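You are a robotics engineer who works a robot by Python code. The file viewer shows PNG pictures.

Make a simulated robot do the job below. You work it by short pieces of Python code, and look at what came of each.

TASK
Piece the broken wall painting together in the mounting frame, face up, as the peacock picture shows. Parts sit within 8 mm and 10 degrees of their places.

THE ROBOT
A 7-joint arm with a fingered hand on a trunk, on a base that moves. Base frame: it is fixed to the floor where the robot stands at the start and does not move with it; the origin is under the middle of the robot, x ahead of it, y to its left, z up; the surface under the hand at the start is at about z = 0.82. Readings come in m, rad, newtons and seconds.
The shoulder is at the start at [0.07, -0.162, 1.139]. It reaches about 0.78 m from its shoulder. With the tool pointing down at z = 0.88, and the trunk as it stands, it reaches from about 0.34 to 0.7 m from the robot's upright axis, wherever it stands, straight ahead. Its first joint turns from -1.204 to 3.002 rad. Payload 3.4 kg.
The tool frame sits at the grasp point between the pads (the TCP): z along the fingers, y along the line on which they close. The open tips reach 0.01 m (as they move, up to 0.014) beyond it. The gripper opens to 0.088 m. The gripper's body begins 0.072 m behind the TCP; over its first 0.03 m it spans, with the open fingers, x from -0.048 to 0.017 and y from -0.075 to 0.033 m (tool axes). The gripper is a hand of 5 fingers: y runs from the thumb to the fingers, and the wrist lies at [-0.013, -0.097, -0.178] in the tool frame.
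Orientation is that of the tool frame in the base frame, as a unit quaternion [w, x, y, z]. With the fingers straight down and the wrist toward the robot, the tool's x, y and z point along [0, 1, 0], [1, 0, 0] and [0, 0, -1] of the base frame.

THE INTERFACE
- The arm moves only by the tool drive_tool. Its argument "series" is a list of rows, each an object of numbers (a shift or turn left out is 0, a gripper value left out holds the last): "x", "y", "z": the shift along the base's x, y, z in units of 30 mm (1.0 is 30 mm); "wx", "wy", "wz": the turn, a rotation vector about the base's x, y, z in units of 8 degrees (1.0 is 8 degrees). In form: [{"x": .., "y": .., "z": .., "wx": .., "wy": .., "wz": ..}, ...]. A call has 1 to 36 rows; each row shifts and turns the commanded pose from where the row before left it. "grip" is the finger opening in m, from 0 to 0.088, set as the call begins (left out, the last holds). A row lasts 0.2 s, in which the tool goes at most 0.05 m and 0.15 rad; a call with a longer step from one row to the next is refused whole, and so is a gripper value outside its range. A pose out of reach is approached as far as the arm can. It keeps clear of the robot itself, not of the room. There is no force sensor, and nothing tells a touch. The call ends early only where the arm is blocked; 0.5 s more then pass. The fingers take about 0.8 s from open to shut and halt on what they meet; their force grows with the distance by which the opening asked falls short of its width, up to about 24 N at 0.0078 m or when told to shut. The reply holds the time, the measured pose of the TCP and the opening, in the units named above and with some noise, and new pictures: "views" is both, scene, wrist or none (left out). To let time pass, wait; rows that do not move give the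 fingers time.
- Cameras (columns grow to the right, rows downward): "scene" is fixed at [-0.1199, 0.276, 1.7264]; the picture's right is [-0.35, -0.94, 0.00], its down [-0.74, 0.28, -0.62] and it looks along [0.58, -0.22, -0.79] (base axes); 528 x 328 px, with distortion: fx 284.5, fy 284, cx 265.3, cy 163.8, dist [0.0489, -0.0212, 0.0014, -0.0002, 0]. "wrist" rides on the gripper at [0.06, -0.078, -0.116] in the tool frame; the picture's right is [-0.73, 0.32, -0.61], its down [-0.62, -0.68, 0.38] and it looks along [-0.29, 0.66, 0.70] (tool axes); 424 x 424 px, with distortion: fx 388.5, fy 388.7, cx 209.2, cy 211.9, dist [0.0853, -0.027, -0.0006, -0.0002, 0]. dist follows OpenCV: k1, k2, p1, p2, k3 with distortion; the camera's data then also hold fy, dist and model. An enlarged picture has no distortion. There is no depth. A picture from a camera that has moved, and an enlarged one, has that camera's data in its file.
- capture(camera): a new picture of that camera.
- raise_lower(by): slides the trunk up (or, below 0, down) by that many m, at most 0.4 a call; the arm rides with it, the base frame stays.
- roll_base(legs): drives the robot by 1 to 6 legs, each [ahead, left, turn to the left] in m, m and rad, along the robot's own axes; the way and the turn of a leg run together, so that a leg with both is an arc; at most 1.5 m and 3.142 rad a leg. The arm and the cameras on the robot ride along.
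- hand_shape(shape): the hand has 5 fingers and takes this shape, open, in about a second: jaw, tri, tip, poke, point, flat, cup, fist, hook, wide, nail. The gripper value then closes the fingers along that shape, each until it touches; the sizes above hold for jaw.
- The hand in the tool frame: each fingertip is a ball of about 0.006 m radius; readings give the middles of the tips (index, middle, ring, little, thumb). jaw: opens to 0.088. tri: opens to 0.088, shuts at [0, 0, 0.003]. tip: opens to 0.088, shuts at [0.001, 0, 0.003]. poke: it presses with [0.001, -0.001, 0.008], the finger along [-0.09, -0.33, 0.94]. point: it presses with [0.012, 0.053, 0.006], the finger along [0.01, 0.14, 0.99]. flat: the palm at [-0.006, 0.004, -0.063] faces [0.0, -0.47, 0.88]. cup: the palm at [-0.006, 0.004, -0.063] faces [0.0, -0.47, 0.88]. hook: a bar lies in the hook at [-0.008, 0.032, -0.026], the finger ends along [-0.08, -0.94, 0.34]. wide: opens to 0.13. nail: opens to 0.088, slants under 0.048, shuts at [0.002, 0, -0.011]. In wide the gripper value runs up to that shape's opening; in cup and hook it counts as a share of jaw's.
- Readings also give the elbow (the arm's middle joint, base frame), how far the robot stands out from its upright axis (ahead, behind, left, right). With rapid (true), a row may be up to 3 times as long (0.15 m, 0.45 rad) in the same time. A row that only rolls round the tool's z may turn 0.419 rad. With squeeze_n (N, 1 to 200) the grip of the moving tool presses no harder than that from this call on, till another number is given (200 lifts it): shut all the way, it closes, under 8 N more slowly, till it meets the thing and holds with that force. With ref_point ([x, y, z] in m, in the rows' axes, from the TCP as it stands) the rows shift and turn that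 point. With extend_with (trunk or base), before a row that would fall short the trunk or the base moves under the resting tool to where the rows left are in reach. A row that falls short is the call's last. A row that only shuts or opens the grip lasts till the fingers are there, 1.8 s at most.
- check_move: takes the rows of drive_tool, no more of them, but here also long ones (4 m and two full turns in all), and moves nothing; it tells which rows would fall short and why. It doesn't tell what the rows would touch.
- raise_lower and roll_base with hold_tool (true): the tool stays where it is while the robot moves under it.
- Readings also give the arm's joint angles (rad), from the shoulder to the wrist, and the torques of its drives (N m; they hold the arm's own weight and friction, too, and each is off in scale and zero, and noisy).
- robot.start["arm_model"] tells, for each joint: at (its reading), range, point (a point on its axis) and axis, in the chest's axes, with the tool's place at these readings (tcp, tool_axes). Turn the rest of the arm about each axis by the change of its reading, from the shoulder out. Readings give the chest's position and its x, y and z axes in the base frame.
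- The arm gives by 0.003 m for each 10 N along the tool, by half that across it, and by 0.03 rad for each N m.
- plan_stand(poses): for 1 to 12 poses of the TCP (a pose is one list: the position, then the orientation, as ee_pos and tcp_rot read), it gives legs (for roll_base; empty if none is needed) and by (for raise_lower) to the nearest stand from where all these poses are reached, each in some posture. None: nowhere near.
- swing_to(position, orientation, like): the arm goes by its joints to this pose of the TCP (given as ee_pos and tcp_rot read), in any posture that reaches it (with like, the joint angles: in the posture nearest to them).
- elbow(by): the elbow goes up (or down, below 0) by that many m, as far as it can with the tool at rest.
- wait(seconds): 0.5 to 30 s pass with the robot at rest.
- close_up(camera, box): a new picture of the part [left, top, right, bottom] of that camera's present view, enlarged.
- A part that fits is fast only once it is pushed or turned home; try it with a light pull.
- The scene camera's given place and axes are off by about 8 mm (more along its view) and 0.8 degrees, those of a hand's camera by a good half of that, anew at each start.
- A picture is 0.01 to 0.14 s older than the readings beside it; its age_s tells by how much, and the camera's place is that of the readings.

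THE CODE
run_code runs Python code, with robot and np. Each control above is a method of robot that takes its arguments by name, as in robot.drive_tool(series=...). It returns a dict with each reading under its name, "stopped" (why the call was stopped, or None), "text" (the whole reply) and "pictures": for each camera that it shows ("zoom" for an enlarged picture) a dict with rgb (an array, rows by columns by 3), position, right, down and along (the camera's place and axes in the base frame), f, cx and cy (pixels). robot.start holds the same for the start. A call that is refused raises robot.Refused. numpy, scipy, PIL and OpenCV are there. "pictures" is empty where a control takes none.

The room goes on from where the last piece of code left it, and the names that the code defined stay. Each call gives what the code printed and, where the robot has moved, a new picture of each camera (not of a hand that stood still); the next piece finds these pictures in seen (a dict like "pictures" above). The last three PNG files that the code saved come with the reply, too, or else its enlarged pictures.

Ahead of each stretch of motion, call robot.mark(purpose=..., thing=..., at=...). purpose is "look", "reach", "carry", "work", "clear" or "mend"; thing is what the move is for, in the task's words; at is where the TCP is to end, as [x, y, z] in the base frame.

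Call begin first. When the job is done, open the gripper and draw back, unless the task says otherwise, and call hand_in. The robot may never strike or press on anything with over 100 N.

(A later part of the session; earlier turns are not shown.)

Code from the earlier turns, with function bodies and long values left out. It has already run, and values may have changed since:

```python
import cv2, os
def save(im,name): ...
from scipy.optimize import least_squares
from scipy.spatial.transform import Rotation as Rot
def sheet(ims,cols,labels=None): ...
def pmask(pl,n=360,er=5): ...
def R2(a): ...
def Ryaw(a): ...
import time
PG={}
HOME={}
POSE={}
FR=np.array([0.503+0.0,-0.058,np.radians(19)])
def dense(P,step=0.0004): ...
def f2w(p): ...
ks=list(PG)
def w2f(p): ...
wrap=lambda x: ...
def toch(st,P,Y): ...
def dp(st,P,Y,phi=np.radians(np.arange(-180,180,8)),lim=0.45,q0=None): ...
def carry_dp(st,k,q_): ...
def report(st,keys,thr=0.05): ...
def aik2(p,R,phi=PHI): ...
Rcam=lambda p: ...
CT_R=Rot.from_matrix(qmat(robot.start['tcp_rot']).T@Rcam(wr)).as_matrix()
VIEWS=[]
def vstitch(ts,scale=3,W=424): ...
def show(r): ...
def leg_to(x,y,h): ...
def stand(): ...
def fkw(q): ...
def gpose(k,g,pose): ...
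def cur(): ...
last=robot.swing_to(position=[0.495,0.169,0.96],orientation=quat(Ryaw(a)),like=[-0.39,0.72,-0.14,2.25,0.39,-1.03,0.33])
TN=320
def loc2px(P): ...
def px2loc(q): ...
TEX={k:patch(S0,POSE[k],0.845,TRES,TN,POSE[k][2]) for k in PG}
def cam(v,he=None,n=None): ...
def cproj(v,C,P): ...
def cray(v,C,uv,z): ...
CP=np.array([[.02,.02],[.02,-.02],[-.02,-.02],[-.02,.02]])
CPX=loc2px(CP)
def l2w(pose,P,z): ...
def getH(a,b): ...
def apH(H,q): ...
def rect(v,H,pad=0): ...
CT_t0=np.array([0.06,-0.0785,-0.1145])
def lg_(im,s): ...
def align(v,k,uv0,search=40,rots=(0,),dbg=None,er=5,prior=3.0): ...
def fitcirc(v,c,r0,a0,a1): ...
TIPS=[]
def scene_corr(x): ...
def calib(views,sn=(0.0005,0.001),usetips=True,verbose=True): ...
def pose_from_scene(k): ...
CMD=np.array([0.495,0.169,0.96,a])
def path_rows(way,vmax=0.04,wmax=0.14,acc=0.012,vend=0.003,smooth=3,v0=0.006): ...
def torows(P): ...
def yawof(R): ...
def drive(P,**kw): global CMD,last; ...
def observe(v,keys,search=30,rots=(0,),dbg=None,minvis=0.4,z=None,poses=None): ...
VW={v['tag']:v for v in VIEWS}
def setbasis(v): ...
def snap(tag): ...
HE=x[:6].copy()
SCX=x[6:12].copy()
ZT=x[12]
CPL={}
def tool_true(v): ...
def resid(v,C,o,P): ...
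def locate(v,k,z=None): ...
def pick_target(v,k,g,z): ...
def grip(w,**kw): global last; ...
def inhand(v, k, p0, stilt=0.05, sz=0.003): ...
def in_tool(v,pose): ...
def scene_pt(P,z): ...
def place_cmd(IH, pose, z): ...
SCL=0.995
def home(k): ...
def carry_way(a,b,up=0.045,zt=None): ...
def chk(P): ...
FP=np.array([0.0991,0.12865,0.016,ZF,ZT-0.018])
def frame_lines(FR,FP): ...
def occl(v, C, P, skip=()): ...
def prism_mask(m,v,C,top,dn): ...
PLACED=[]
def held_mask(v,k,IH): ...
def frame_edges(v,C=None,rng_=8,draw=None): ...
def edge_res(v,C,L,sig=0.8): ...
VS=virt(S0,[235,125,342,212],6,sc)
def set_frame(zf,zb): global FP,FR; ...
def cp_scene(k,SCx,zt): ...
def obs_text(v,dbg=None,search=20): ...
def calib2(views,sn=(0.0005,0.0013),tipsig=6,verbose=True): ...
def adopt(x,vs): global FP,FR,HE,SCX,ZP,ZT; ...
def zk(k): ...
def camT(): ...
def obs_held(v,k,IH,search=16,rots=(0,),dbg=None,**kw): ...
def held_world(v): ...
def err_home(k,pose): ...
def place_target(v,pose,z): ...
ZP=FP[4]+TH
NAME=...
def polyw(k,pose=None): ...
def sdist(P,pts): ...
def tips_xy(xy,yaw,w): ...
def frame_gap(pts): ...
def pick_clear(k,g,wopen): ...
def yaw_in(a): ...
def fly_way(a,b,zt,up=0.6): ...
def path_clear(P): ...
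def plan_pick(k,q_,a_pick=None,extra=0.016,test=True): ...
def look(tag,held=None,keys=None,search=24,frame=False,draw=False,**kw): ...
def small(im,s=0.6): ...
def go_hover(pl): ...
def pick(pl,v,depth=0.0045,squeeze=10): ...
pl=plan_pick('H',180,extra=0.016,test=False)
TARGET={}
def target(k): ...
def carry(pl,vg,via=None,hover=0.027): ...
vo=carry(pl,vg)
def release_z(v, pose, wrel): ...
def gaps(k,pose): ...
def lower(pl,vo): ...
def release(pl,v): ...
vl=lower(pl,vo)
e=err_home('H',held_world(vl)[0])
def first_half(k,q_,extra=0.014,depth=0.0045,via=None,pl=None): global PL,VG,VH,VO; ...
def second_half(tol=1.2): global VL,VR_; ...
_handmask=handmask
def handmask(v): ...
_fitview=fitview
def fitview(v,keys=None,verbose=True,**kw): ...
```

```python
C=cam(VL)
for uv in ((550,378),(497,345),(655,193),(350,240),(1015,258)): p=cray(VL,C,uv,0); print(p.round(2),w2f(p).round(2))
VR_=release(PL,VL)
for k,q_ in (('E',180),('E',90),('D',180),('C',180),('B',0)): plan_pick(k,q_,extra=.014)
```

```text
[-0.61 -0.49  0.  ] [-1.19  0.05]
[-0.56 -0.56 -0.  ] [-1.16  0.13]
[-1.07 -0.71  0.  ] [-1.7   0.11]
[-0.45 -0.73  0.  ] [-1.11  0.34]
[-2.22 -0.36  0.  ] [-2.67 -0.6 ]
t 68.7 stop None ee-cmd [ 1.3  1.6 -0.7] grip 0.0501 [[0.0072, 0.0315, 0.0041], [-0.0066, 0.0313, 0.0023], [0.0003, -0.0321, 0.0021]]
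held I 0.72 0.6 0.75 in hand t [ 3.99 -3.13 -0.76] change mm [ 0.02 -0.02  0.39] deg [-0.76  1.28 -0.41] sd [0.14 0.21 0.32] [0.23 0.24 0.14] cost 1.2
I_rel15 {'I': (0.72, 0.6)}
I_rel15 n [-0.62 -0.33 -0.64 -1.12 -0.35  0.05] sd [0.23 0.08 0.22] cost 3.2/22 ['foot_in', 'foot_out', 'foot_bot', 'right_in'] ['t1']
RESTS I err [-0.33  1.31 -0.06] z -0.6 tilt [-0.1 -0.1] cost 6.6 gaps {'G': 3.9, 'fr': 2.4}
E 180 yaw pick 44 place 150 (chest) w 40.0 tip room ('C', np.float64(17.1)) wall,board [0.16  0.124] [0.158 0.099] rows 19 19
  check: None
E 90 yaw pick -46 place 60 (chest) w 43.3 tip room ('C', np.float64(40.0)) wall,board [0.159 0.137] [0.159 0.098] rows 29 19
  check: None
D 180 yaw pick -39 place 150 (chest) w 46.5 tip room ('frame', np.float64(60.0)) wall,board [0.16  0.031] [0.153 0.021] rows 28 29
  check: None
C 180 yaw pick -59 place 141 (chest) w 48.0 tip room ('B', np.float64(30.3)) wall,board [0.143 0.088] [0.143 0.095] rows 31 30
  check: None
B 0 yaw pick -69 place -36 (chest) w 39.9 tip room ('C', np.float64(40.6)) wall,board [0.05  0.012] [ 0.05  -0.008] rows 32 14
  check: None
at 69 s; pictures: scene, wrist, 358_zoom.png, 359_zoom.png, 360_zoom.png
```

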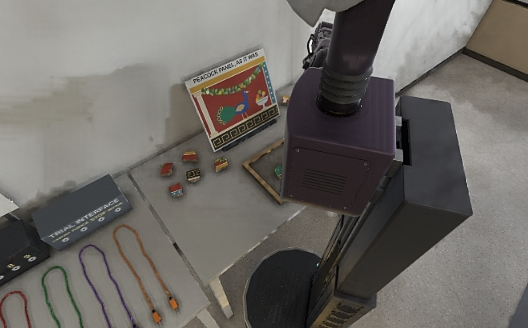

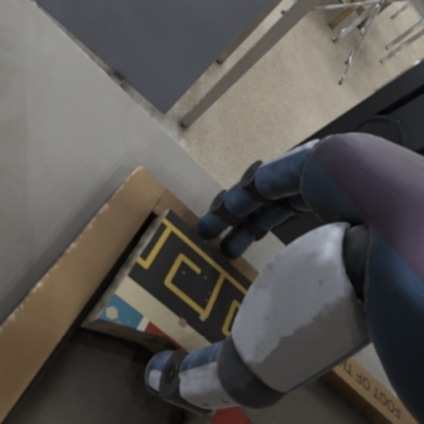

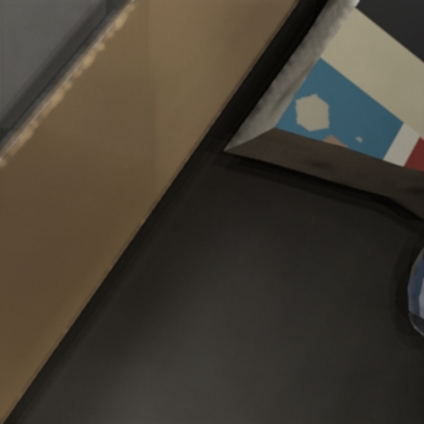

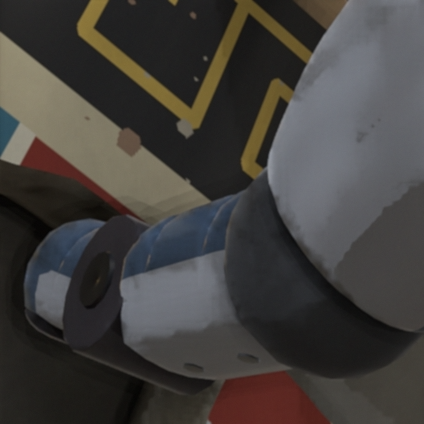

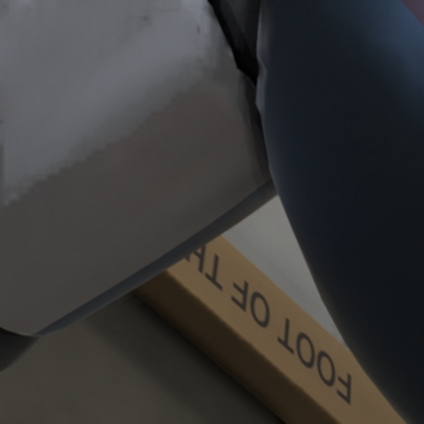

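```python
first_half('E',180); second_half(1.6)
```

```text
E 180 yaw pick 44 place 150 (chest) w 40.0 tip room ('C', np.float64(17.1)) wall,board [0.16  0.124] [0.158 0.099] rows 19 19
  check: None
t 73.6 rows 19 stop None ee-cmd mm [2.3 0.7 0.6] dyaw -0.20 tilt [-0.33 -0.14] grip 0.054 q [1.012, 0.567, -1.806, 1.162, 1.337, -0.267, -0.056] h 1.3698
E_hover16 {'E': (0.48, 1.1)}
E_hover16 n [-0.02 -0.8  -0.14  0.32 -0.03 -0.31] sd [0.22 0.28 0.36] cost 3.8/17 [] []
moved vs map [0.   0.08 1.96] cost 2.9
step [ -2.3   0.2 -32.    6. ]
t 75.1 rows 5 stop None ee-cmd mm [ 1.   1.6 -0.1] dyaw 0.02 tilt [0.11 0.01] grip 0.054 q [0.932, 0.492, -1.768, 1.0, 1.571, -0.23, -0.36] h 1.3698
t 76.7 stop None ee-cmd [1.1 1.7 0.1] grip 0.0352 [[0.0075, 0.0235, 0.0042], [-0.0068, 0.0242, 0.0036], [-0.0001, -0.0251, 0.0033]]
held E 0.46 1.7 0.64 in hand t [-0.11 -0.45 -1.57] change mm [-0.1  -1.06 -0.07] deg [ 0.39 -0.15  0.83] sd [0.21 0.32 0.45] [0.36 0.34 0.17] cost 1.0
E_grip17 {'E': (0.46, 1.7)}
E_grip17 n [0. 0. 0. 0. 0. 0.] sd [0.7 0.7 0.7] cost 0.0/6 [] []
top z vs table pieces -0.3 tip depth [np.float64(5.8), np.float64(5.2), np.float64(4.9)]
wall,board [0.159 0.1  ]
t 81.6 rows 19 stop None ee-cmd mm [ 0.5  0.9 -0.2] dyaw -0.09 tilt [ 0.26 -0.02] grip 0.0352 q [0.469, 1.415, -1.642, 1.506, 1.871, -0.979, -2.81] h 1.3682
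held E 0.53 2.3 0.64 in hand t [-0.13 -0.99 -1.3 ] change mm [-0.02 -0.54  0.27] deg [ 0.44 -0.22  0.48] sd [0.19 0.29 0.39] [0.46 0.46 0.22] cost 0.8
E_over18 {'E': (0.53, 2.3), 'S': (0.52, 1.0), 'F': (1.15, 2.5)}
  dropped F 115
E_over18 n [-2.52 -0.94 -0.76 -0.19  0.14 -2.35] sd [0.33 0.15 0.3 ] cost 14.2/19 ['right_in'] []
held now vs home [-1.39  0.67 -0.69] z above seat 25.8 tilt [-0.8 -0.6]
held now vs home [-1.39  0.67 -0.69] z above seat 25.8 tilt [-0.8 -0.6]
release height 0.2 (floor) gaps {'G': 3.9, 'fr': 2.0} step [  1.5  -0.2 -25.6  12. ]
t 83.2 rows 6 stop None ee-cmd mm [-0.1  1.4 -0.1] dyaw -0.26 tilt [ 0. -0.] grip 0.0352 q [0.501, 1.328, -1.721, 1.393, 1.916, -0.946, -2.868] h 1.3687
held E 0.55 2.4 0.64 in hand t [-0.21 -0.85 -1.23] change mm [-0.08  0.14  0.07] deg [-0.1  -0.01  0.03] sd [0.19 0.29 0.39] [0.47 0.47 0.22] cost 0.5
E_low19 {'E': (0.55, 2.4), 'S': (0.5, 1.1)}
E_low19 n [-2.27 -0.81 -0.41  0.3   0.86 -1.28] sd [0.34 0.13 0.27] cost 14.8/21 ['foot_out', 'right_in'] []
held now vs home [-0.28  0.86 -0.15] z above seat 0.5 tilt [-0.5 -0.6]
gaps now {'G': 3.1, 'fr': 2.9}
t 84.5 stop None ee-cmd [-0.   1.9 -0.4] grip 0.0467 [[0.008, 0.0292, 0.004], [-0.0068, 0.0287, 0.0036], [0.0002, -0.0299, 0.0027]]
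held E 0.58 2.5 0.74 in hand t [ 0.07 -0.67 -1.48] change mm [ 0.28  0.18 -0.8 ] deg [-0.12  0.   -0.28] sd [0.3  0.46 0.63] [0.5  0.49 0.23] cost 0.7
E_rel20 {'E': (0.58, 2.5), 'S': (0.5, 1.1)}
E_rel20 n [-2.19 -0.56 -0.32  0.15  1.41 -2.6 ] sd [0.34 0.13 0.28] cost 22.3/23 ['foot_out', 'right_in', 'right_out'] []
RESTS E err [-0.4   1.4   0.28] z 0.6 tilt [-0.5 -0.6] cost 1.5 gaps {'G': 2.7, 'fr': 3.3}
at 85 s; pictures: scene, wrist, v.png
```

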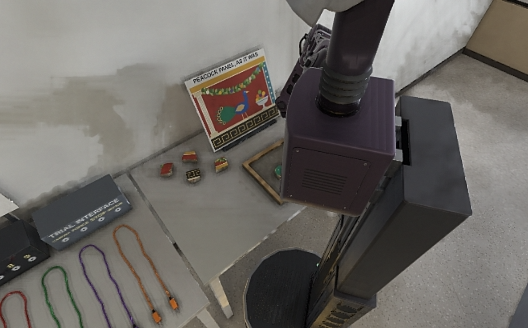

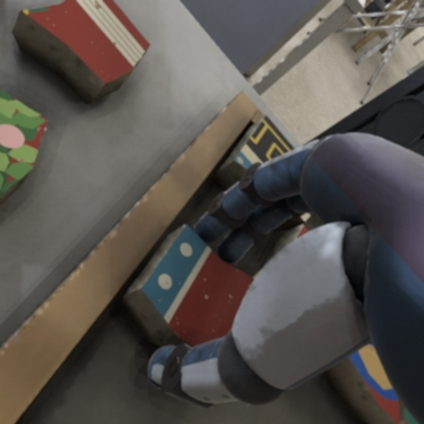

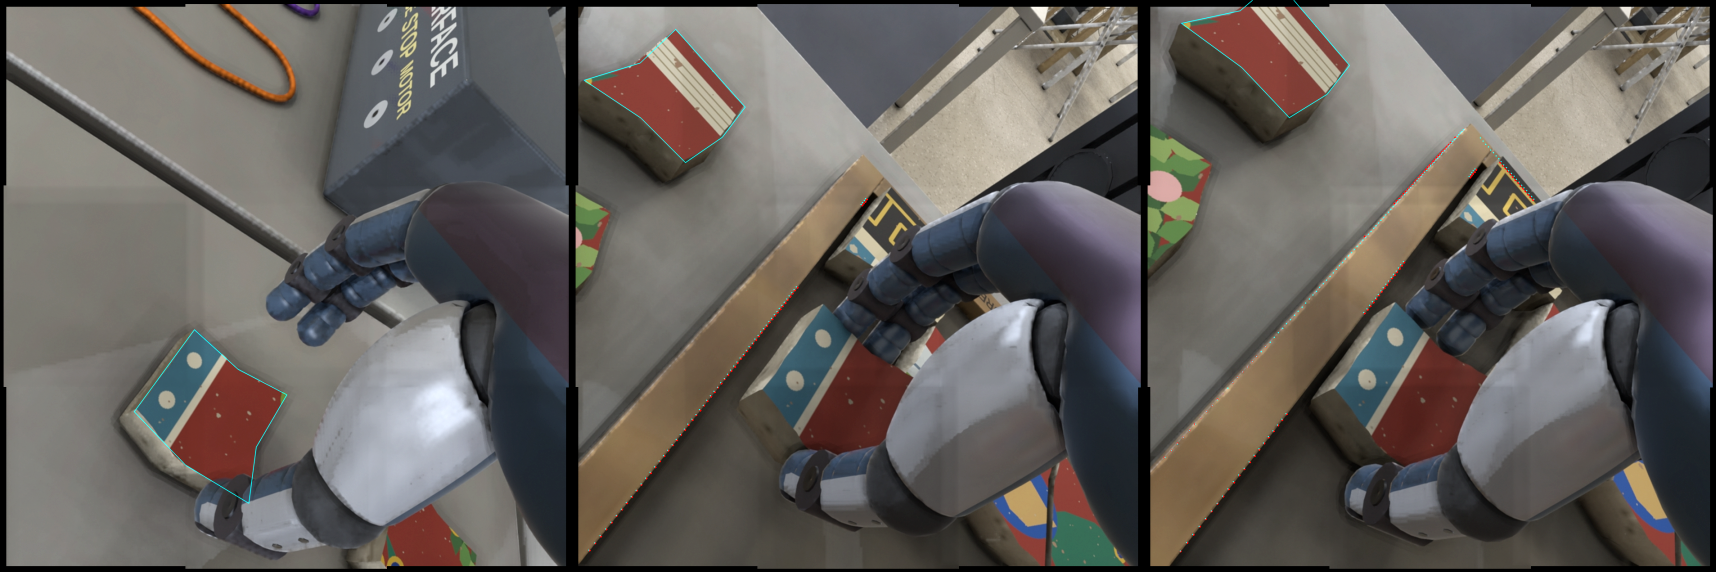

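```python
save(sheet(VW['E_over18']['dbg']+VW['G_over8']['dbg']+VW['E_rel20']['dbg'],5),'d.png')
def calib3(views,sn=(0.0009,0.0013),tipsig=6):
    pk=[k for k in PLACED if any(k in v['obs'] and (k in v.get('placed',()) or v['tag'].startswith(k+'_rel')) for v in views)]
    ng=22+3*len(pk); N=ng+6*len(views)
    def vres(x,i,v,L,cps):
        he,SCx,zt,fp,zp=x[:6],x[6:12],x[12],x[16:21],x[21]; n=x[ng+6*i:ng+6+6*i]; C=cam(v,he,n); r=[n[:3]/sn[0],n[3:]/sn[1],edge_res(v,C,L)]
        for k,o in v['obs'].items():
            if k not in cps: P=cp_scene(k,SCx,zt); c=P[:,:2].mean(0); M=(P[:,:2]-c).T@CP; cps[k]=(P,(P[:,:2]-c)@R2(np.arctan2(M[1,0]-M[0,1],M[0,0]+M[1,1])))
            if k in v.get('placed',()) or v['tag'].startswith(k+'_rel'):
                j=22+3*pk.index(k); r.append(resid(v,C,o,l2w(x[j:j+3],cps[k][1],zp)))
            elif k not in v.get('moved',()) and k!=v.get('held',[0])[0]: r.append(resid(v,C,o,cps[k][0]))
        for k,o in v.get('txt',{}).items(): r.append(resid(v,C,o,cp_scene(k,SCx,fp[3])))
        return np.concatenate(r)
    def blocks(x):
        he,SCx,zt,fr,fp=x[:6],x[6:12],x[12],x[13:16],x[16:21]; L=frame_lines(fr,fp); C=(CT_R@Rot.from_rotvec(he[3:]).as_matrix(),CT_t0+CT_R@he[:3])
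        r=[np.concatenate([he[:3]/.003,he[3:]/.007,SCx[:3]/.007,SCx[3:]/.01,[(zt-.842)/.01],edge_res(VS,scene_corr(SCx),L,0.25)]+[(cproj(views[0],C,ft)-c[:2])/tipsig for ft,c in TIPS])]; cps={}
        return r+[vres(x,i,v,L,cps) for i,v in enumerate(views)]
    x=np.r_[HE,SCX,ZT,FR,FP,ZP,np.concatenate([POSE[k] for k in pk]),np.concatenate([v.get('n',np.zeros(6)) for v in views])]
    for it in range(7):
        b=blocks(x); r=np.concatenate(b); off=np.cumsum([0]+[len(a) for a in b]); J=np.zeros((len(r),N))
        for j in range(ng): y=x.copy(); y[j]+=1e-6; J[:,j]=(np.concatenate(blocks(y))-r)/1e-6
        for j in range(6):
            y=x.copy(); y[ng+j::6]+=1e-6; d=(np.concatenate(blocks(y))-r)/1e-6
            for i in range(len(views)): J[off[i+1]:off[i+2],ng+6*i+j]=d[off[i+1]:off[i+2]]
        Hs=J.T@J; dx=-np.linalg.solve(Hs,J.T@r); x=x+dx*(1 if it<3 else .7)
        if abs(dx).max()<3e-5: break
    sd=np.sqrt(np.diag(np.linalg.inv(Hs))); b=blocks(x)
    print('cost',(np.concatenate(b)**2).sum()/2,len(r)); print('he',x[:6]*1e3,'sd',sd[:6]*1e3); print('sc',x[6:12]*1e3); print('zt',x[12],sd[12],'zp',x[21],'fr',x[13:16],'fp',x[16:21])
    print('; '.join(f"{v['tag']} {(x[ng+6*i:ng+3+6*i]*1e3).round(1)} c{(b[i+1]**2).sum()/2:.0f}" for i,v in enumerate(views)))
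    return dict(x=x,pk=pk,ng=ng,views=views)
def adopt3(o):
    global HE,SCX,ZT,FR,FP,ZP
    x=o['x']; HE=x[:6].copy(); SCX=x[6:12].copy(); ZT=x[12]; FR=x[13:16].copy(); FP=x[16:21].copy(); ZP=x[21]
    for i,v in enumerate(o['views']): v['n']=x[o['ng']+6*i:o['ng']+6+6*i]
    for k in ks:
        p=pose_from_scene(k); CPL[k]=(cp_scene(k,SCX,ZT)[:,:2]-p[:2])@R2(p[2])
        if k not in PLACED: POSE[k]=p
    for j,k in enumerate(o['pk']): POSE[k]=x[22+3*j:25+3*j].copy()
    print({k:err_home(k,POSE[k]).tolist() for k in PLACED})
VW['G_over8']['obs'].pop('F')
def useful(): return [v for v in VIEWS if v['tag'] not in('tri','rolled','F_grip','F_seat','F_seat2') and '_low' not in v['tag'] and (len(v['obs'])-('held' in v)+len(v.get('edges',{})))>0]
t0=time.time(); o=calib3(useful()); print(time.time()-t0)
```

```text
cost 331.71360430819635 727
he [ 1.7034 -3.2138 -4.9525  5.4818  3.8957  7.3967] sd [0.4009 0.3147 0.5322 0.7408 0.5805 0.7726]
sc [-4.3969 -1.5947 -0.7354 -6.0279  0.7589 -8.4181]
zt 0.8433610870240611 0.0006998662010393259 zp 0.8540574037596484 fr [ 0.4946 -0.0499  0.3369] fp [0.0982 0.1279 0.0157 0.8432 0.8327]
start [0.7 0.7 0.7] c62; raised [-0.1  0.4  0.7] c49; F_high [-0.5 -0.   0.4] c41; F_hover [0.1 0.2 0.4] c34; F_down [-0.3  1.1  0.2] c25; F_over [ 0.6 -0.4  0.8] c8; F_rel [ 0.5 -0.2 -1. ] c8; H_hover1 [-0.   0.4 -0.9] c8; H_grip2 [-0.6 -0.5  0.2] c27; H_over3 [ 0.  -0.4  0.6] c2; H_rel5 [ 0.3  1.  -0.2] c3; G_hover6 [ 0.4 -0.6  0.3] c4; G_grip7 [-0.2 -0.2  0.4] c1; G_over8 [-0.1 -0.   0.1] c3; G_rel10 [ 1.   0.5 -0.4] c4; I_hover11 [0.7 0.1 0.8] c1; I_over13 [ 0.5  1.2 -0.7] c3; I_rel15 [ 0.3 -0.5 -0. ] c3; E_hover16 [-0.4 -0.5  0.2] c3; E_over18 [-2.  -1.  -0.7] c5; E_rel20 [-1.4 -0.6 -0.1] c17
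7.416144132614136
at 85 s; pictures: d.png
```

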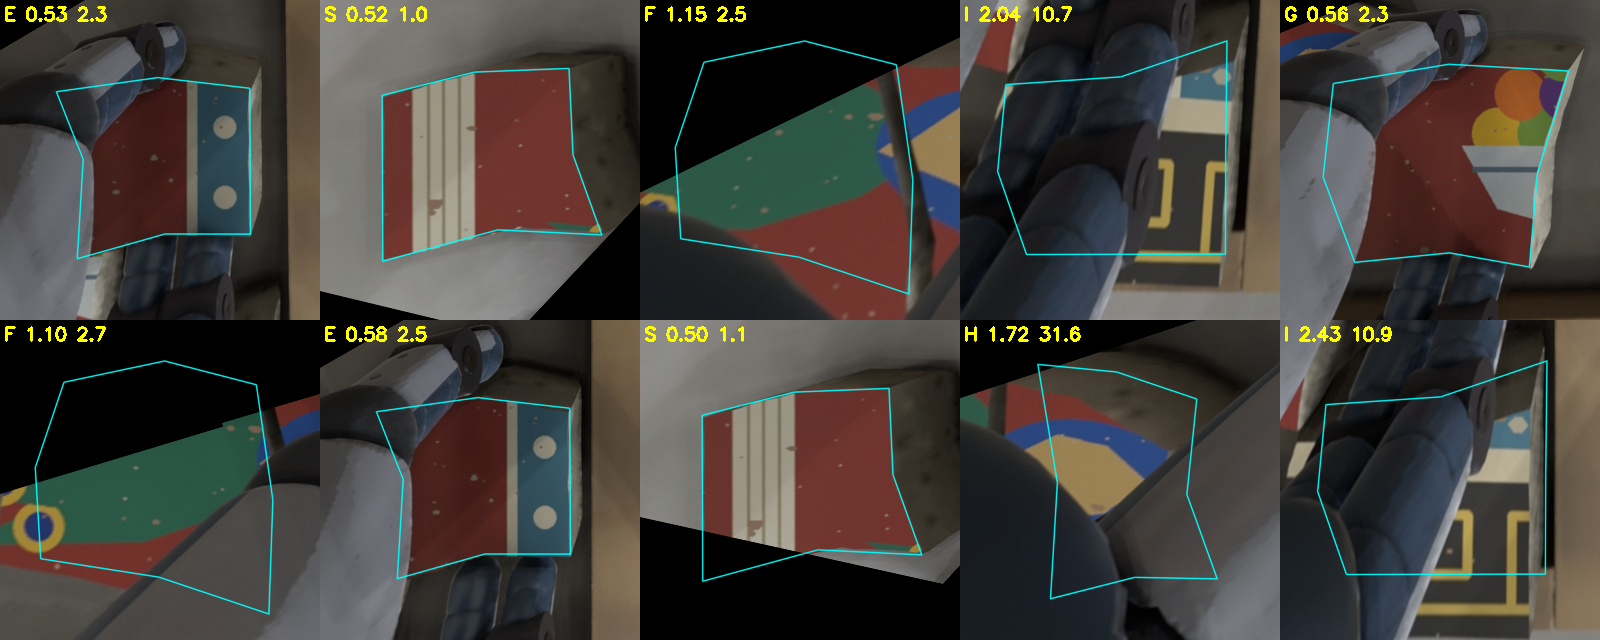

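```python
adopt3(o)
_align=align
def align(v,k,uv0,search=40,rots=(0,),dbg=None,er=5,prior=3.0):
    H=getH(CPX,uv0); hm=handmask(v)
    if search:
        search=int(search//2*2); best=None; half=lambda X,ip=cv2.INTER_AREA:cv2.resize(X,None,fx=.5,fy=.5,interpolation=ip)
        T=half(lg_(TEX[k],2)); m=half(pmask(loc2px(PG[k]),TN,1).astype(np.float32)); cc=lambda A,B:cv2.matchTemplate(A.astype(np.float32),B.astype(np.float32),cv2.TM_CCORR)
        for a in rots:
            Ha=H@np.vstack([np.c_[R2(np.radians(a)),TN/2-R2(np.radians(a))@[TN/2,TN/2]],[0,0,1]])
            vi=half(cv2.warpPerspective(1-hm,Ha@np.array([[1,0,-search],[0,1,-search],[0,0,1.]]),(TN+2*search,)*2,flags=cv2.INTER_NEAREST|cv2.WARP_INVERSE_MAP).astype(np.float32))
            n=cc(vi,m)
            if n[search//2,search//2]<0.25*m.sum(): return None
            I=half(lg_(rect(v,Ha,search),2)); it=cc(I*vi[...,None],T*m[...,None]); ii=cc((I*I).sum(2)*vi,m); tt=cc(vi,(T*T).sum(2)*m)
            s=1-it/np.sqrt(np.maximum(ii*tt,1e-6)); yy,xx=np.mgrid[:s.shape[0],:s.shape[1]]; s=s*(1+0.25*((xx-search/2)**2+(yy-search/2)**2)/(search/2)**2); s[n<0.2*m.sum()]=9
            mn,_,l,_=cv2.minMaxLoc(s.astype(np.float32))
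            if best is None or mn<best[0]: best=(mn,Ha@np.array([[1,0,2*l[0]-search],[0,1,2*l[1]-search],[0,0,1.]]))
        H=best[1]
    return _align(v,k,apH(H,CPX),search=0,dbg=dbg,er=er,prior=prior)
def observe(v,keys,search=30,rots=(0,),dbg=None,minvis=0.3,z=None,poses=None,quiet=False):
    C=cam(v); v.setdefault('obs',{})
    for k in keys:
        inf=k in v.get('placed',PLACED); P=l2w(POSE[k],CPL[k],ZP if inf else ZT)
        if ((P-C[1])@C[0][:,2]).min()<0.05: continue
        uv=cproj(v,C,P)
        if (uv.max(0)<0).any() or (uv.min(0)>1272).any(): continue
        o=align(v,k,uv,search=search,rots=rots,dbg=dbg); v['obs'].pop(k,None)
        if o and o['vis']>minvis and o['sd']<6 and o['res']<1.4: v['obs'][k]=o
    if not quiet: print(v['tag'],' '.join(f"{k}:{o['res']:.2f}/{o['sd']:.1f}" for k,o in v['obs'].items()))
dbg=[]
for v in VIEWS:
    if v.get('placed') and ('_over' in v['tag'] or '_rel' in v['tag']): observe(v,v['placed'],search=12,dbg=dbg)
save(sheet(dbg,6),'d.png')
o=calib3(useful()); adopt3(o)
```

```text
{'F': [-0.25, 1.5, 0.94], 'H': [-0.51, -0.08, 0.33], 'G': [-0.43, -0.66, 0.45], 'I': [-0.79, 1.52, -0.09], 'E': [-0.69, 1.4, 0.31]}
H_over3 H:0.57/2.0
H_rel5 H:0.64/1.6
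G_over8 G:0.56/2.3 F:0.70/2.2
G_rel10 G:0.52/2.0 F:0.47/2.3
I_over13 I:0.75/0.7
I_rel15 I:0.72/0.6
E_over18 E:0.53/2.3 S:0.52/1.0 F:0.50/2.2 I:1.28/2.6
E_rel20 E:0.58/2.5 S:0.50/1.1 I:1.35/3.0
cost 442.1555357005931 767
he [ 1.8892 -3.2438 -4.9376  4.9741  3.9467  7.3458] sd [0.4    0.314  0.5315 0.727  0.5664 0.7648]
sc [-4.4889 -1.2339 -0.9726 -5.7425  0.8317 -8.3992]
zt 0.8428011028650538 0.0006957570004430871 zp 0.8546507858730336 fr [ 0.4941 -0.0498  0.3365] fp [0.0981 0.1279 0.0157 0.8438 0.8333]
start [0.9 0.5 0.5] c62; raised [0.  0.4 0.6] c49; F_high [-0.5 -0.  -0.1] c41; F_hover [ 0.2  0.2 -0.1] c35; F_down [-0.2  1.1 -0.3] c26; F_over [ 0.1 -0.3  1.3] c8; F_rel [-0.  -0.  -0.5] c8; H_hover1 [-0.1  0.3 -1.4] c8; H_grip2 [-0.6 -0.6 -0.3] c27; H_over3 [-0.3 -0.5  1.2] c3; H_rel5 [0.  1.  0.4] c3; G_hover6 [ 0.6 -0.8 -0.2] c4; G_grip7 [ 0.  -0.4 -0.1] c1; G_over8 [-1.1 -0.5 -0. ] c30; G_rel10 [0.7 0.4 0.2] c12; I_hover11 [0.5 0.2 0.3] c1; I_over13 [ 0.   1.3 -0.2] c3; I_rel15 [-0.3 -0.5  0.6] c5; E_hover16 [-0.3 -0.5 -0.2] c3; E_over18 [-0.2 -0.5  0.3] c47; E_rel20 [ 0.1 -0.   0.3] c45
{'F': [-0.33, 1.76, 0.98], 'H': [-0.52, -0.08, 0.34], 'G': [-0.46, -0.66, 0.47], 'I': [-1.03, 1.62, -0.19], 'E': [1.35, 1.28, 0.37]}
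at 85 s; pictures: d.png
```

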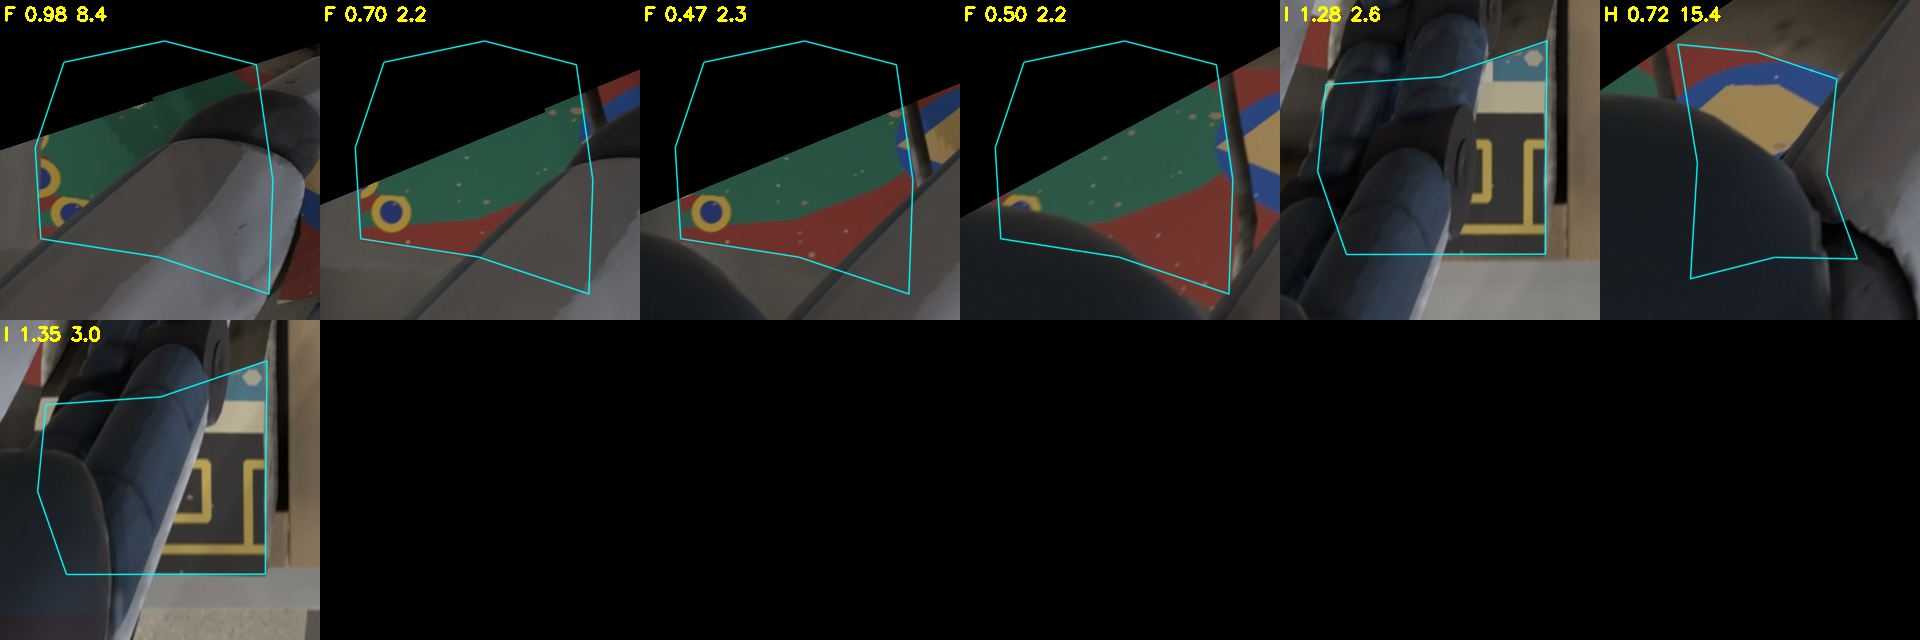

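```python
def breakdown(v):
    C=cam(v); L=frame_lines(FR,FP); print(v['tag'],(v['n']*1e3).round(1))
    for k,o in v['obs'].items():
        if k==v.get('held',[0])[0] and '_rel' not in v['tag']: continue
        z=ZP if (k in v.get('placed',()) or k==v.get('held',[0])[0]) else ZT; ps=POSE[k] if (z==ZP or k not in PLACED) else pose_from_scene(k)
        r=resid(v,C,o,l2w(ps,CPL[k],z)); s=least_squares(lambda p:resid(v,C,o,l2w(p,CPL[k],z)),ps,x_scale=[.001,.001,.02]); print('  ',k,'c %.1f'%(r@r/2),'free',((s.x-ps)*1e3).round(2),'c %.1f'%s.cost)
    for nm,e in v.get('edges',{}).items(): print('  ',nm,e[1],edge_res(dict(v,edges={nm:e}),C,L).round(1))
for t in ('E_over18','E_rel20','G_over8','G_rel10','H_grip2','F_high','start'): breakdown(VW[t])
v=VW['E_over18']; im=v['rgb'].copy(); C=cam(v)
for k in ('S','Q','F','H','I','G'): cv2.polylines(im,[np.round(cproj(v,C,np.c_[polyw(k),np.full(len(PG[k]),zk(k))])*8).astype(np.int32)],True,(0,255,255),1,cv2.LINE_AA,3)
for nm,(a_,b_) in frame_lines(FR,FP).items():
    P=a_+(b_-a_)*np.linspace(0,1,80)[:,None]; P=P[((P-C[1])@C[0][:,2])>0.03]
    for p_ in cproj(v,C,P):
        if abs(p_).max()<3000: cv2.circle(im,tuple(np.round(p_).astype(int).tolist()),1,(255,0,255),-1)
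save(im,'v.png')
```

```text
E_over18 [-0.2 -0.5  0.3  1.1 -0.7 -1.7]
   S c 4.2 free [ 0.02  0.   -0.46] c 4.1
   F c 38.6 free [-0.09 -0.06  8.83] c 37.4
   I c 2.4 free [-0.05  0.01  2.01] c 2.1
   right_in 62 [-0.8  0.8]
E_rel20 [ 0.1 -0.   0.3 -0.8 -0.7 -0. ]
   E c 1.4 free [-0. -0.  0.] c 1.4
   S c 6.7 free [-0.02  0.07 -1.45] c 6.2
   I c 7.8 free [ 0.   -0.01 -2.68] c 7.5
   foot_out 14 [4.5 4.5]
   right_in 42 [-1.3 -0.7]
   right_out 50 [3.4 1.6]
G_over8 [-1.1 -0.5 -0.   1.7  1.5 -0.4]
   F c 22.4 free [-0.05  0.1  -2.84] c 21.4
   foot_in 42 [-0.3 -0.6]
   foot_out 54 [0.6 0.4]
   foot_bot 45 [-0.2 -0.2]
   left_in 12 [2.  1.9]
   left_bot 22 [-0.4 -0.2]
   right_in 29 [-0.  -0.3]
   right_out 29 [0.3 0.9]
G_rel10 [0.7 0.4 0.2 0.5 0.2 0.1]
   G c 1.4 free [-0. -0.  0.] c 1.4
   F c 8.8 free [-0.    0.01 -0.33] c 8.8
   foot_in 41 [-0.7 -0.7]
   foot_out 51 [0.6 0.6]
   foot_bot 40 [-0.1 -0.1]
   right_in 34 [-0.1 -0.5]
   right_out 35 [-0.1  0.9]
H_grip2 [-0.6 -0.6 -0.3  0.6 -1.3  0.8]
   A c 19.7 free [ 0.02  0.03 -1.13] c 19.6
   E c 3.3 free [ 0.01  0.   -1.34] c 3.2
   G c 3.0 free [ 0.01 -0.01 -2.46] c 2.1
F_high [-0.5 -0.  -0.1 -1.2  0.8  0.4]
   D c 6.1 free [-0.14  0.06  1.15] c 1.8
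   B c 1.1 free [0.04 0.03 1.42] c 0.5
   A c 26.5 free [-0.24  0.03 -0.9 ] c 23.8
   E c 3.7 free [ 0.02 -0.01  1.36] c 3.5
   F c 0.5 free [ 0.02 -0.03  0.05] c 0.2
   C c 2.6 free [ 0.06  0.04 -0.06] c 1.4
start [ 0.9  0.5  0.5 -1.3  0.2 -1. ]
   K c 11.0 free [ 0.05  0.   -1.25] c 10.5
   Q c 2.3 free [0.08 0.02 0.24] c 0.8
   J c 2.6 free [ 0.   -0.01 -0.59] c 2.6
   S c 23.7 free [ 0.16 -0.46  6.44] c 17.1
   L c 3.4 free [0.01 0.01 0.67] c 3.4
   R c 2.1 free [ 0.03 -0.04  1.12] c 1.6
   T c 4.6 free [-0.    0.   -0.34] c 4.5
   P c 5.9 free [-0.09  0.09 -0.2 ] c 1.4
   M c 1.9 free [-0.07  0.01 -0.69] c 0.9
   N c 1.5 free [ 0.    0.01 -0.73] c 1.4
   O c 1.7 free [-0.   -0.05 -1.23] c 1.0
at 85 s; pictures: v.png
```

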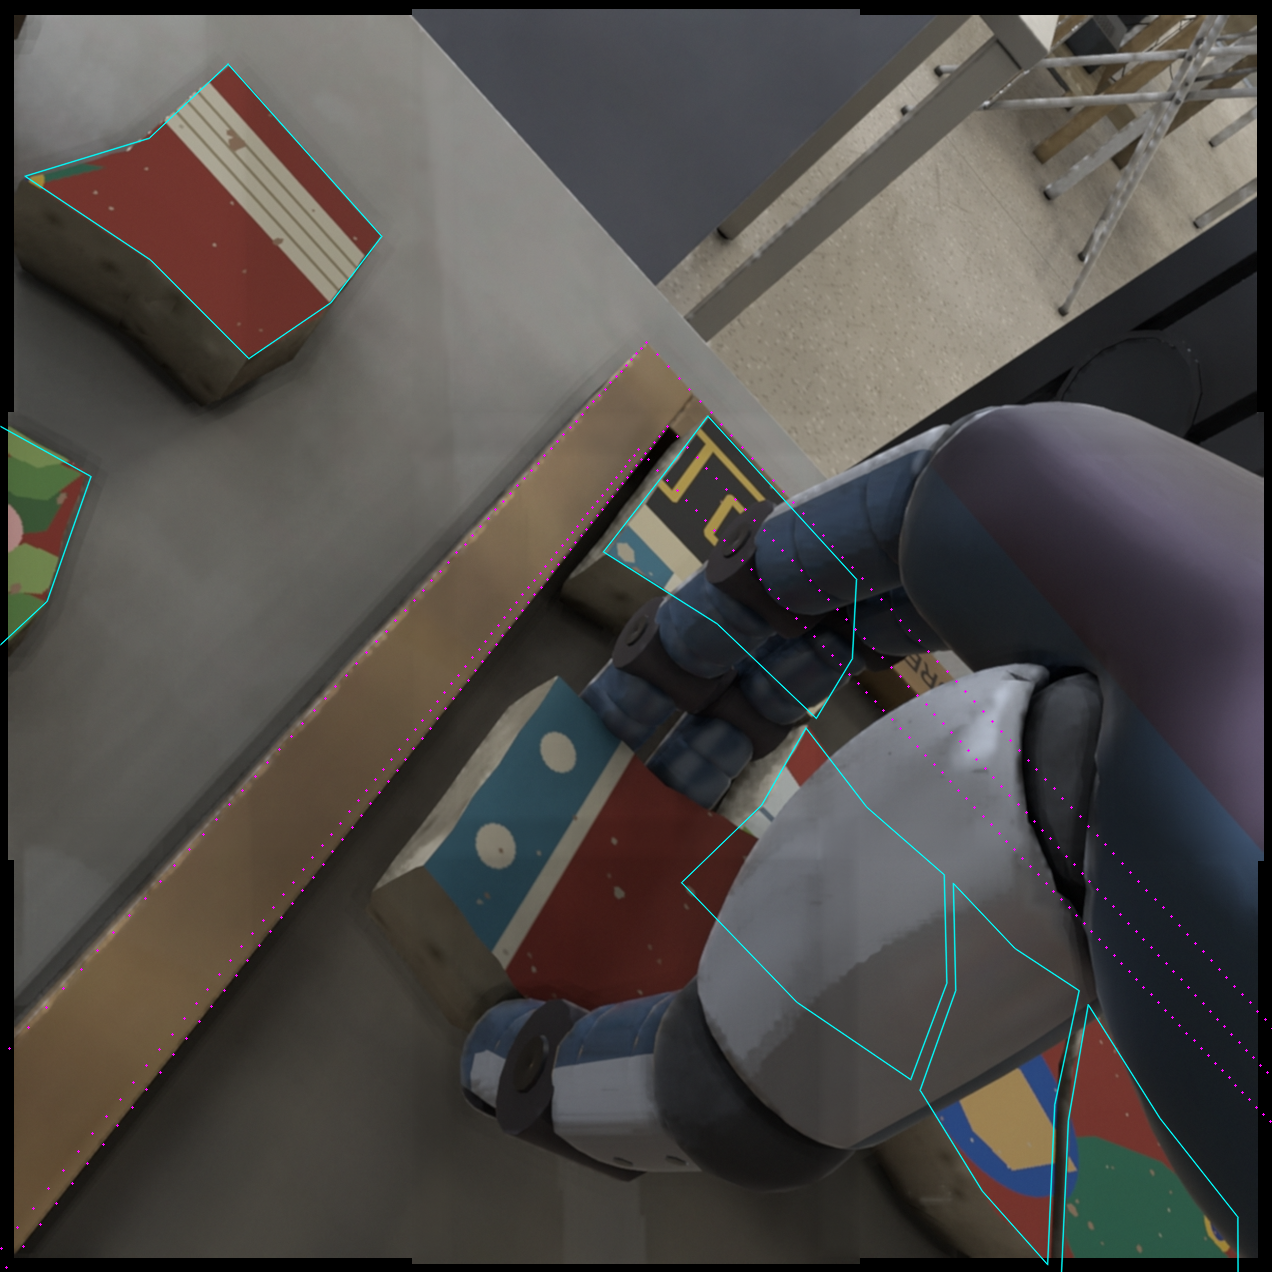

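```python
def homep(k): return np.r_[HOME[k]*SCL,0.0]
def polyp(k,p): return p[:2]+apH(getH(CP,CPL[k]),PG[k])@R2(p[2]).T
def build_contacts():
    CS=[]
    for k in ks:
        P=polyp(k,homep(k)); area=(P[:,0]*np.roll(P[:,1],-1)-P[:,1]*np.roll(P[:,0],-1)).sum()
        for a_,b_ in zip(P,np.roll(P,-1,0)):
            t=b_-a_; Ln=np.linalg.norm(t); n=np.array([t[1],-t[0]])/Ln*np.sign(area)
            for s in np.linspace(.15,.85,2 if Ln<0.035 else 4):
                p=a_+t*s; q=p+n*0.006; j=[j for j in ks if j!=k and sdist(polyp(j,homep(j)),q)[0]<0]
                if j: CS.append((k,j[0],p,n,sdist(polyp(j[0],homep(j[0])),p)[0],.5))
                elif (abs(q)>FP[:2]).any(): CS.append((k,None,p,n,(FP[:2]-abs(p)).min(),1.))
    return CS
CS=build_contacts(); print('nominal gaps',np.mean([c[4] for c in CS if c[1]]),np.std([c[4] for c in CS if c[1]]),np.mean([c[4] for c in CS if not c[1]]))
def retarget(verbose=True):
    un=[k for k in ks if k not in PLACED]; ix={k:3*i for i,k in enumerate(un)}; dv={k:err_home(k,POSE[k])*[1e-3,1e-3,np.pi/180] for k in PLACED}
    gm=np.mean([c[4] for c in CS if c[1]]); gf=np.mean([c[4] for c in CS if not c[1]]); A=[];b=[]
    for k,j,p,n,g_,w in CS:
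        row=np.zeros(3*len(un)); rhs=0.5*(g_-(gm if j else gf))
        for kk,sg in ((k,1),(j,-1)):
            if kk is None: continue
            r_=p-homep(kk)[:2]; Jr=sg*np.array([n[0],n[1],-r_[1]*n[0]+r_[0]*n[1]])
            if kk in ix: row[ix[kk]:ix[kk]+3]+=Jr
            else: rhs-=Jr@dv[kk]
        A.append(row*np.sqrt(w)); b.append(rhs*np.sqrt(w))
    A=np.vstack([A,np.diag(np.tile([.3,.3,.02],len(un)))]); x=np.linalg.lstsq(A,np.r_[b,np.zeros(3*len(un))],rcond=None)[0]
    for k in un: d=x[ix[k]:ix[k]+3]; TARGET[k]=np.r_[f2w(homep(k)[:2]+d[:2]),FR[2]+d[2]]
    if verbose: print({k:err_home(k,TARGET[k]).round(1).tolist() for k in un})
retarget()
first_half('C',180,depth=0.0035); save(VO['draw'],'v.png')
```

```text
nominal gaps 0.0022527790268721277 0.0007814473972006629 0.002205720576421526
{'K': [-0.1, -0.2, -0.6], 'D': [-0.2, -0.8, -0.2], 'B': [-0.4, -0.5, -0.4], 'Q': [-0.0, -0.0, 0.2], 'J': [0.7, 0.1, 0.7], 'S': [0.0, 0.0, 0.2], 'A': [-0.2, 0.4, -1.0], 'L': [-0.2, 0.5, 0.0], 'R': [-0.2, 0.7, 0.3], 'T': [-0.0, 1.2, 0.9], 'P': [0.4, -0.5, 1.8], 'M': [-0.1, 0.4, -0.1], 'N': [-0.2, 1.6, 0.2], 'C': [-0.8, 0.9, -0.4], 'O': [-0.2, 0.6, 0.5]}
C 180 yaw pick -59 place 141 (chest) w 48.0 tip room ('B', np.float64(30.5)) wall,board [0.142 0.074] [0.142 0.095] rows 31 30
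  check: None
t 93.3 rows 31 stop None ee-cmd mm [-0.  -0.6  0.1] dyaw -0.14 tilt [ 0.07 -0.25] grip 0.0637 q [0.253, -0.031, -0.159, 1.319, -0.604, -1.349, 1.257] h 1.3694
C_hover21 D:0.43/3.0 B:1.10/2.2 A:0.39/1.0 C:0.72/0.5
  dropped B 134
C_hover21 n [-0.53 -0.82 -0.13  1.14 -0.63  0.05] sd [0.15 0.16 0.16] cost 11.4/39 [] []
moved vs map [ 0.12  0.   -0.29] cost 1.7
step [  0.7   1.4 -30.5   1.6]
t 94.5 rows 5 stop None ee-cmd mm [-0.9 -0.3  0.6] dyaw -0.23 tilt [ 0.07 -0.25] grip 0.0637 q [0.278, -0.035, -0.159, 1.169, -0.623, -1.246, 1.332] h 1.3694
t 95.9 stop None ee-cmd [-0.7 -0.2  0.3] grip 0.0466 [[0.0069, 0.026, 0.004], [-0.0071, 0.0297, 0.003], [0.0006, -0.0318, 0.0028]]
held C 0.68 0.9 0.62 in hand t [-3.19 -0.4  -0.28] change mm [-0.19 -2.58  0.22] deg [ 0.18 -0.23  0.01] sd [0.19 0.25 0.38] [0.29 0.27 0.19] cost 5.6
C_grip22 C:0.68/0.9 D:0.58/2.0 B:0.99/2.3 A:0.42/1.3
  dropped B 103
C_grip22 n [-0.03 -0.93  0.21 -0.07 -1.39  0.55] sd [0.19 0.2  0.17] cost 16.5/28 [] []
top z vs table pieces 0.3 tip depth [np.float64(4.3), np.float64(3.3), np.float64(3.1)]
wall,board [0.141 0.096]
t 103.1 rows 30 stop None ee-cmd mm [-1.6 -1.2  0.6] dyaw -0.52 tilt [-0.16 -0.02] grip 0.0424 q [-0.035, 1.356, -1.162, 1.927, 1.527, -0.85, -2.159] h 1.3686
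held C 0.7 1.0 0.61 in hand t [-3.09 -0.19 -0.23] change mm [0.1  0.21 0.05] deg [-0.23  1.61  0.23] sd [0.17 0.22 0.34] [0.28 0.28 0.21] cost 3.9
C_over23 C:0.70/1.0 G:0.30/5.9
  dropped G 36
C_over23 n [ 0.06 -0.16 -0.23 -0.17 -0.09  0.02] sd [0.69 0.6  0.46] cost 0.1/8 ['left_out'] []
held now vs home [-2.97  0.01 -1.07] z above seat 27.3 tilt [-0.2  1.4]
at 103 s; pictures: scene, wrist, v.png
```

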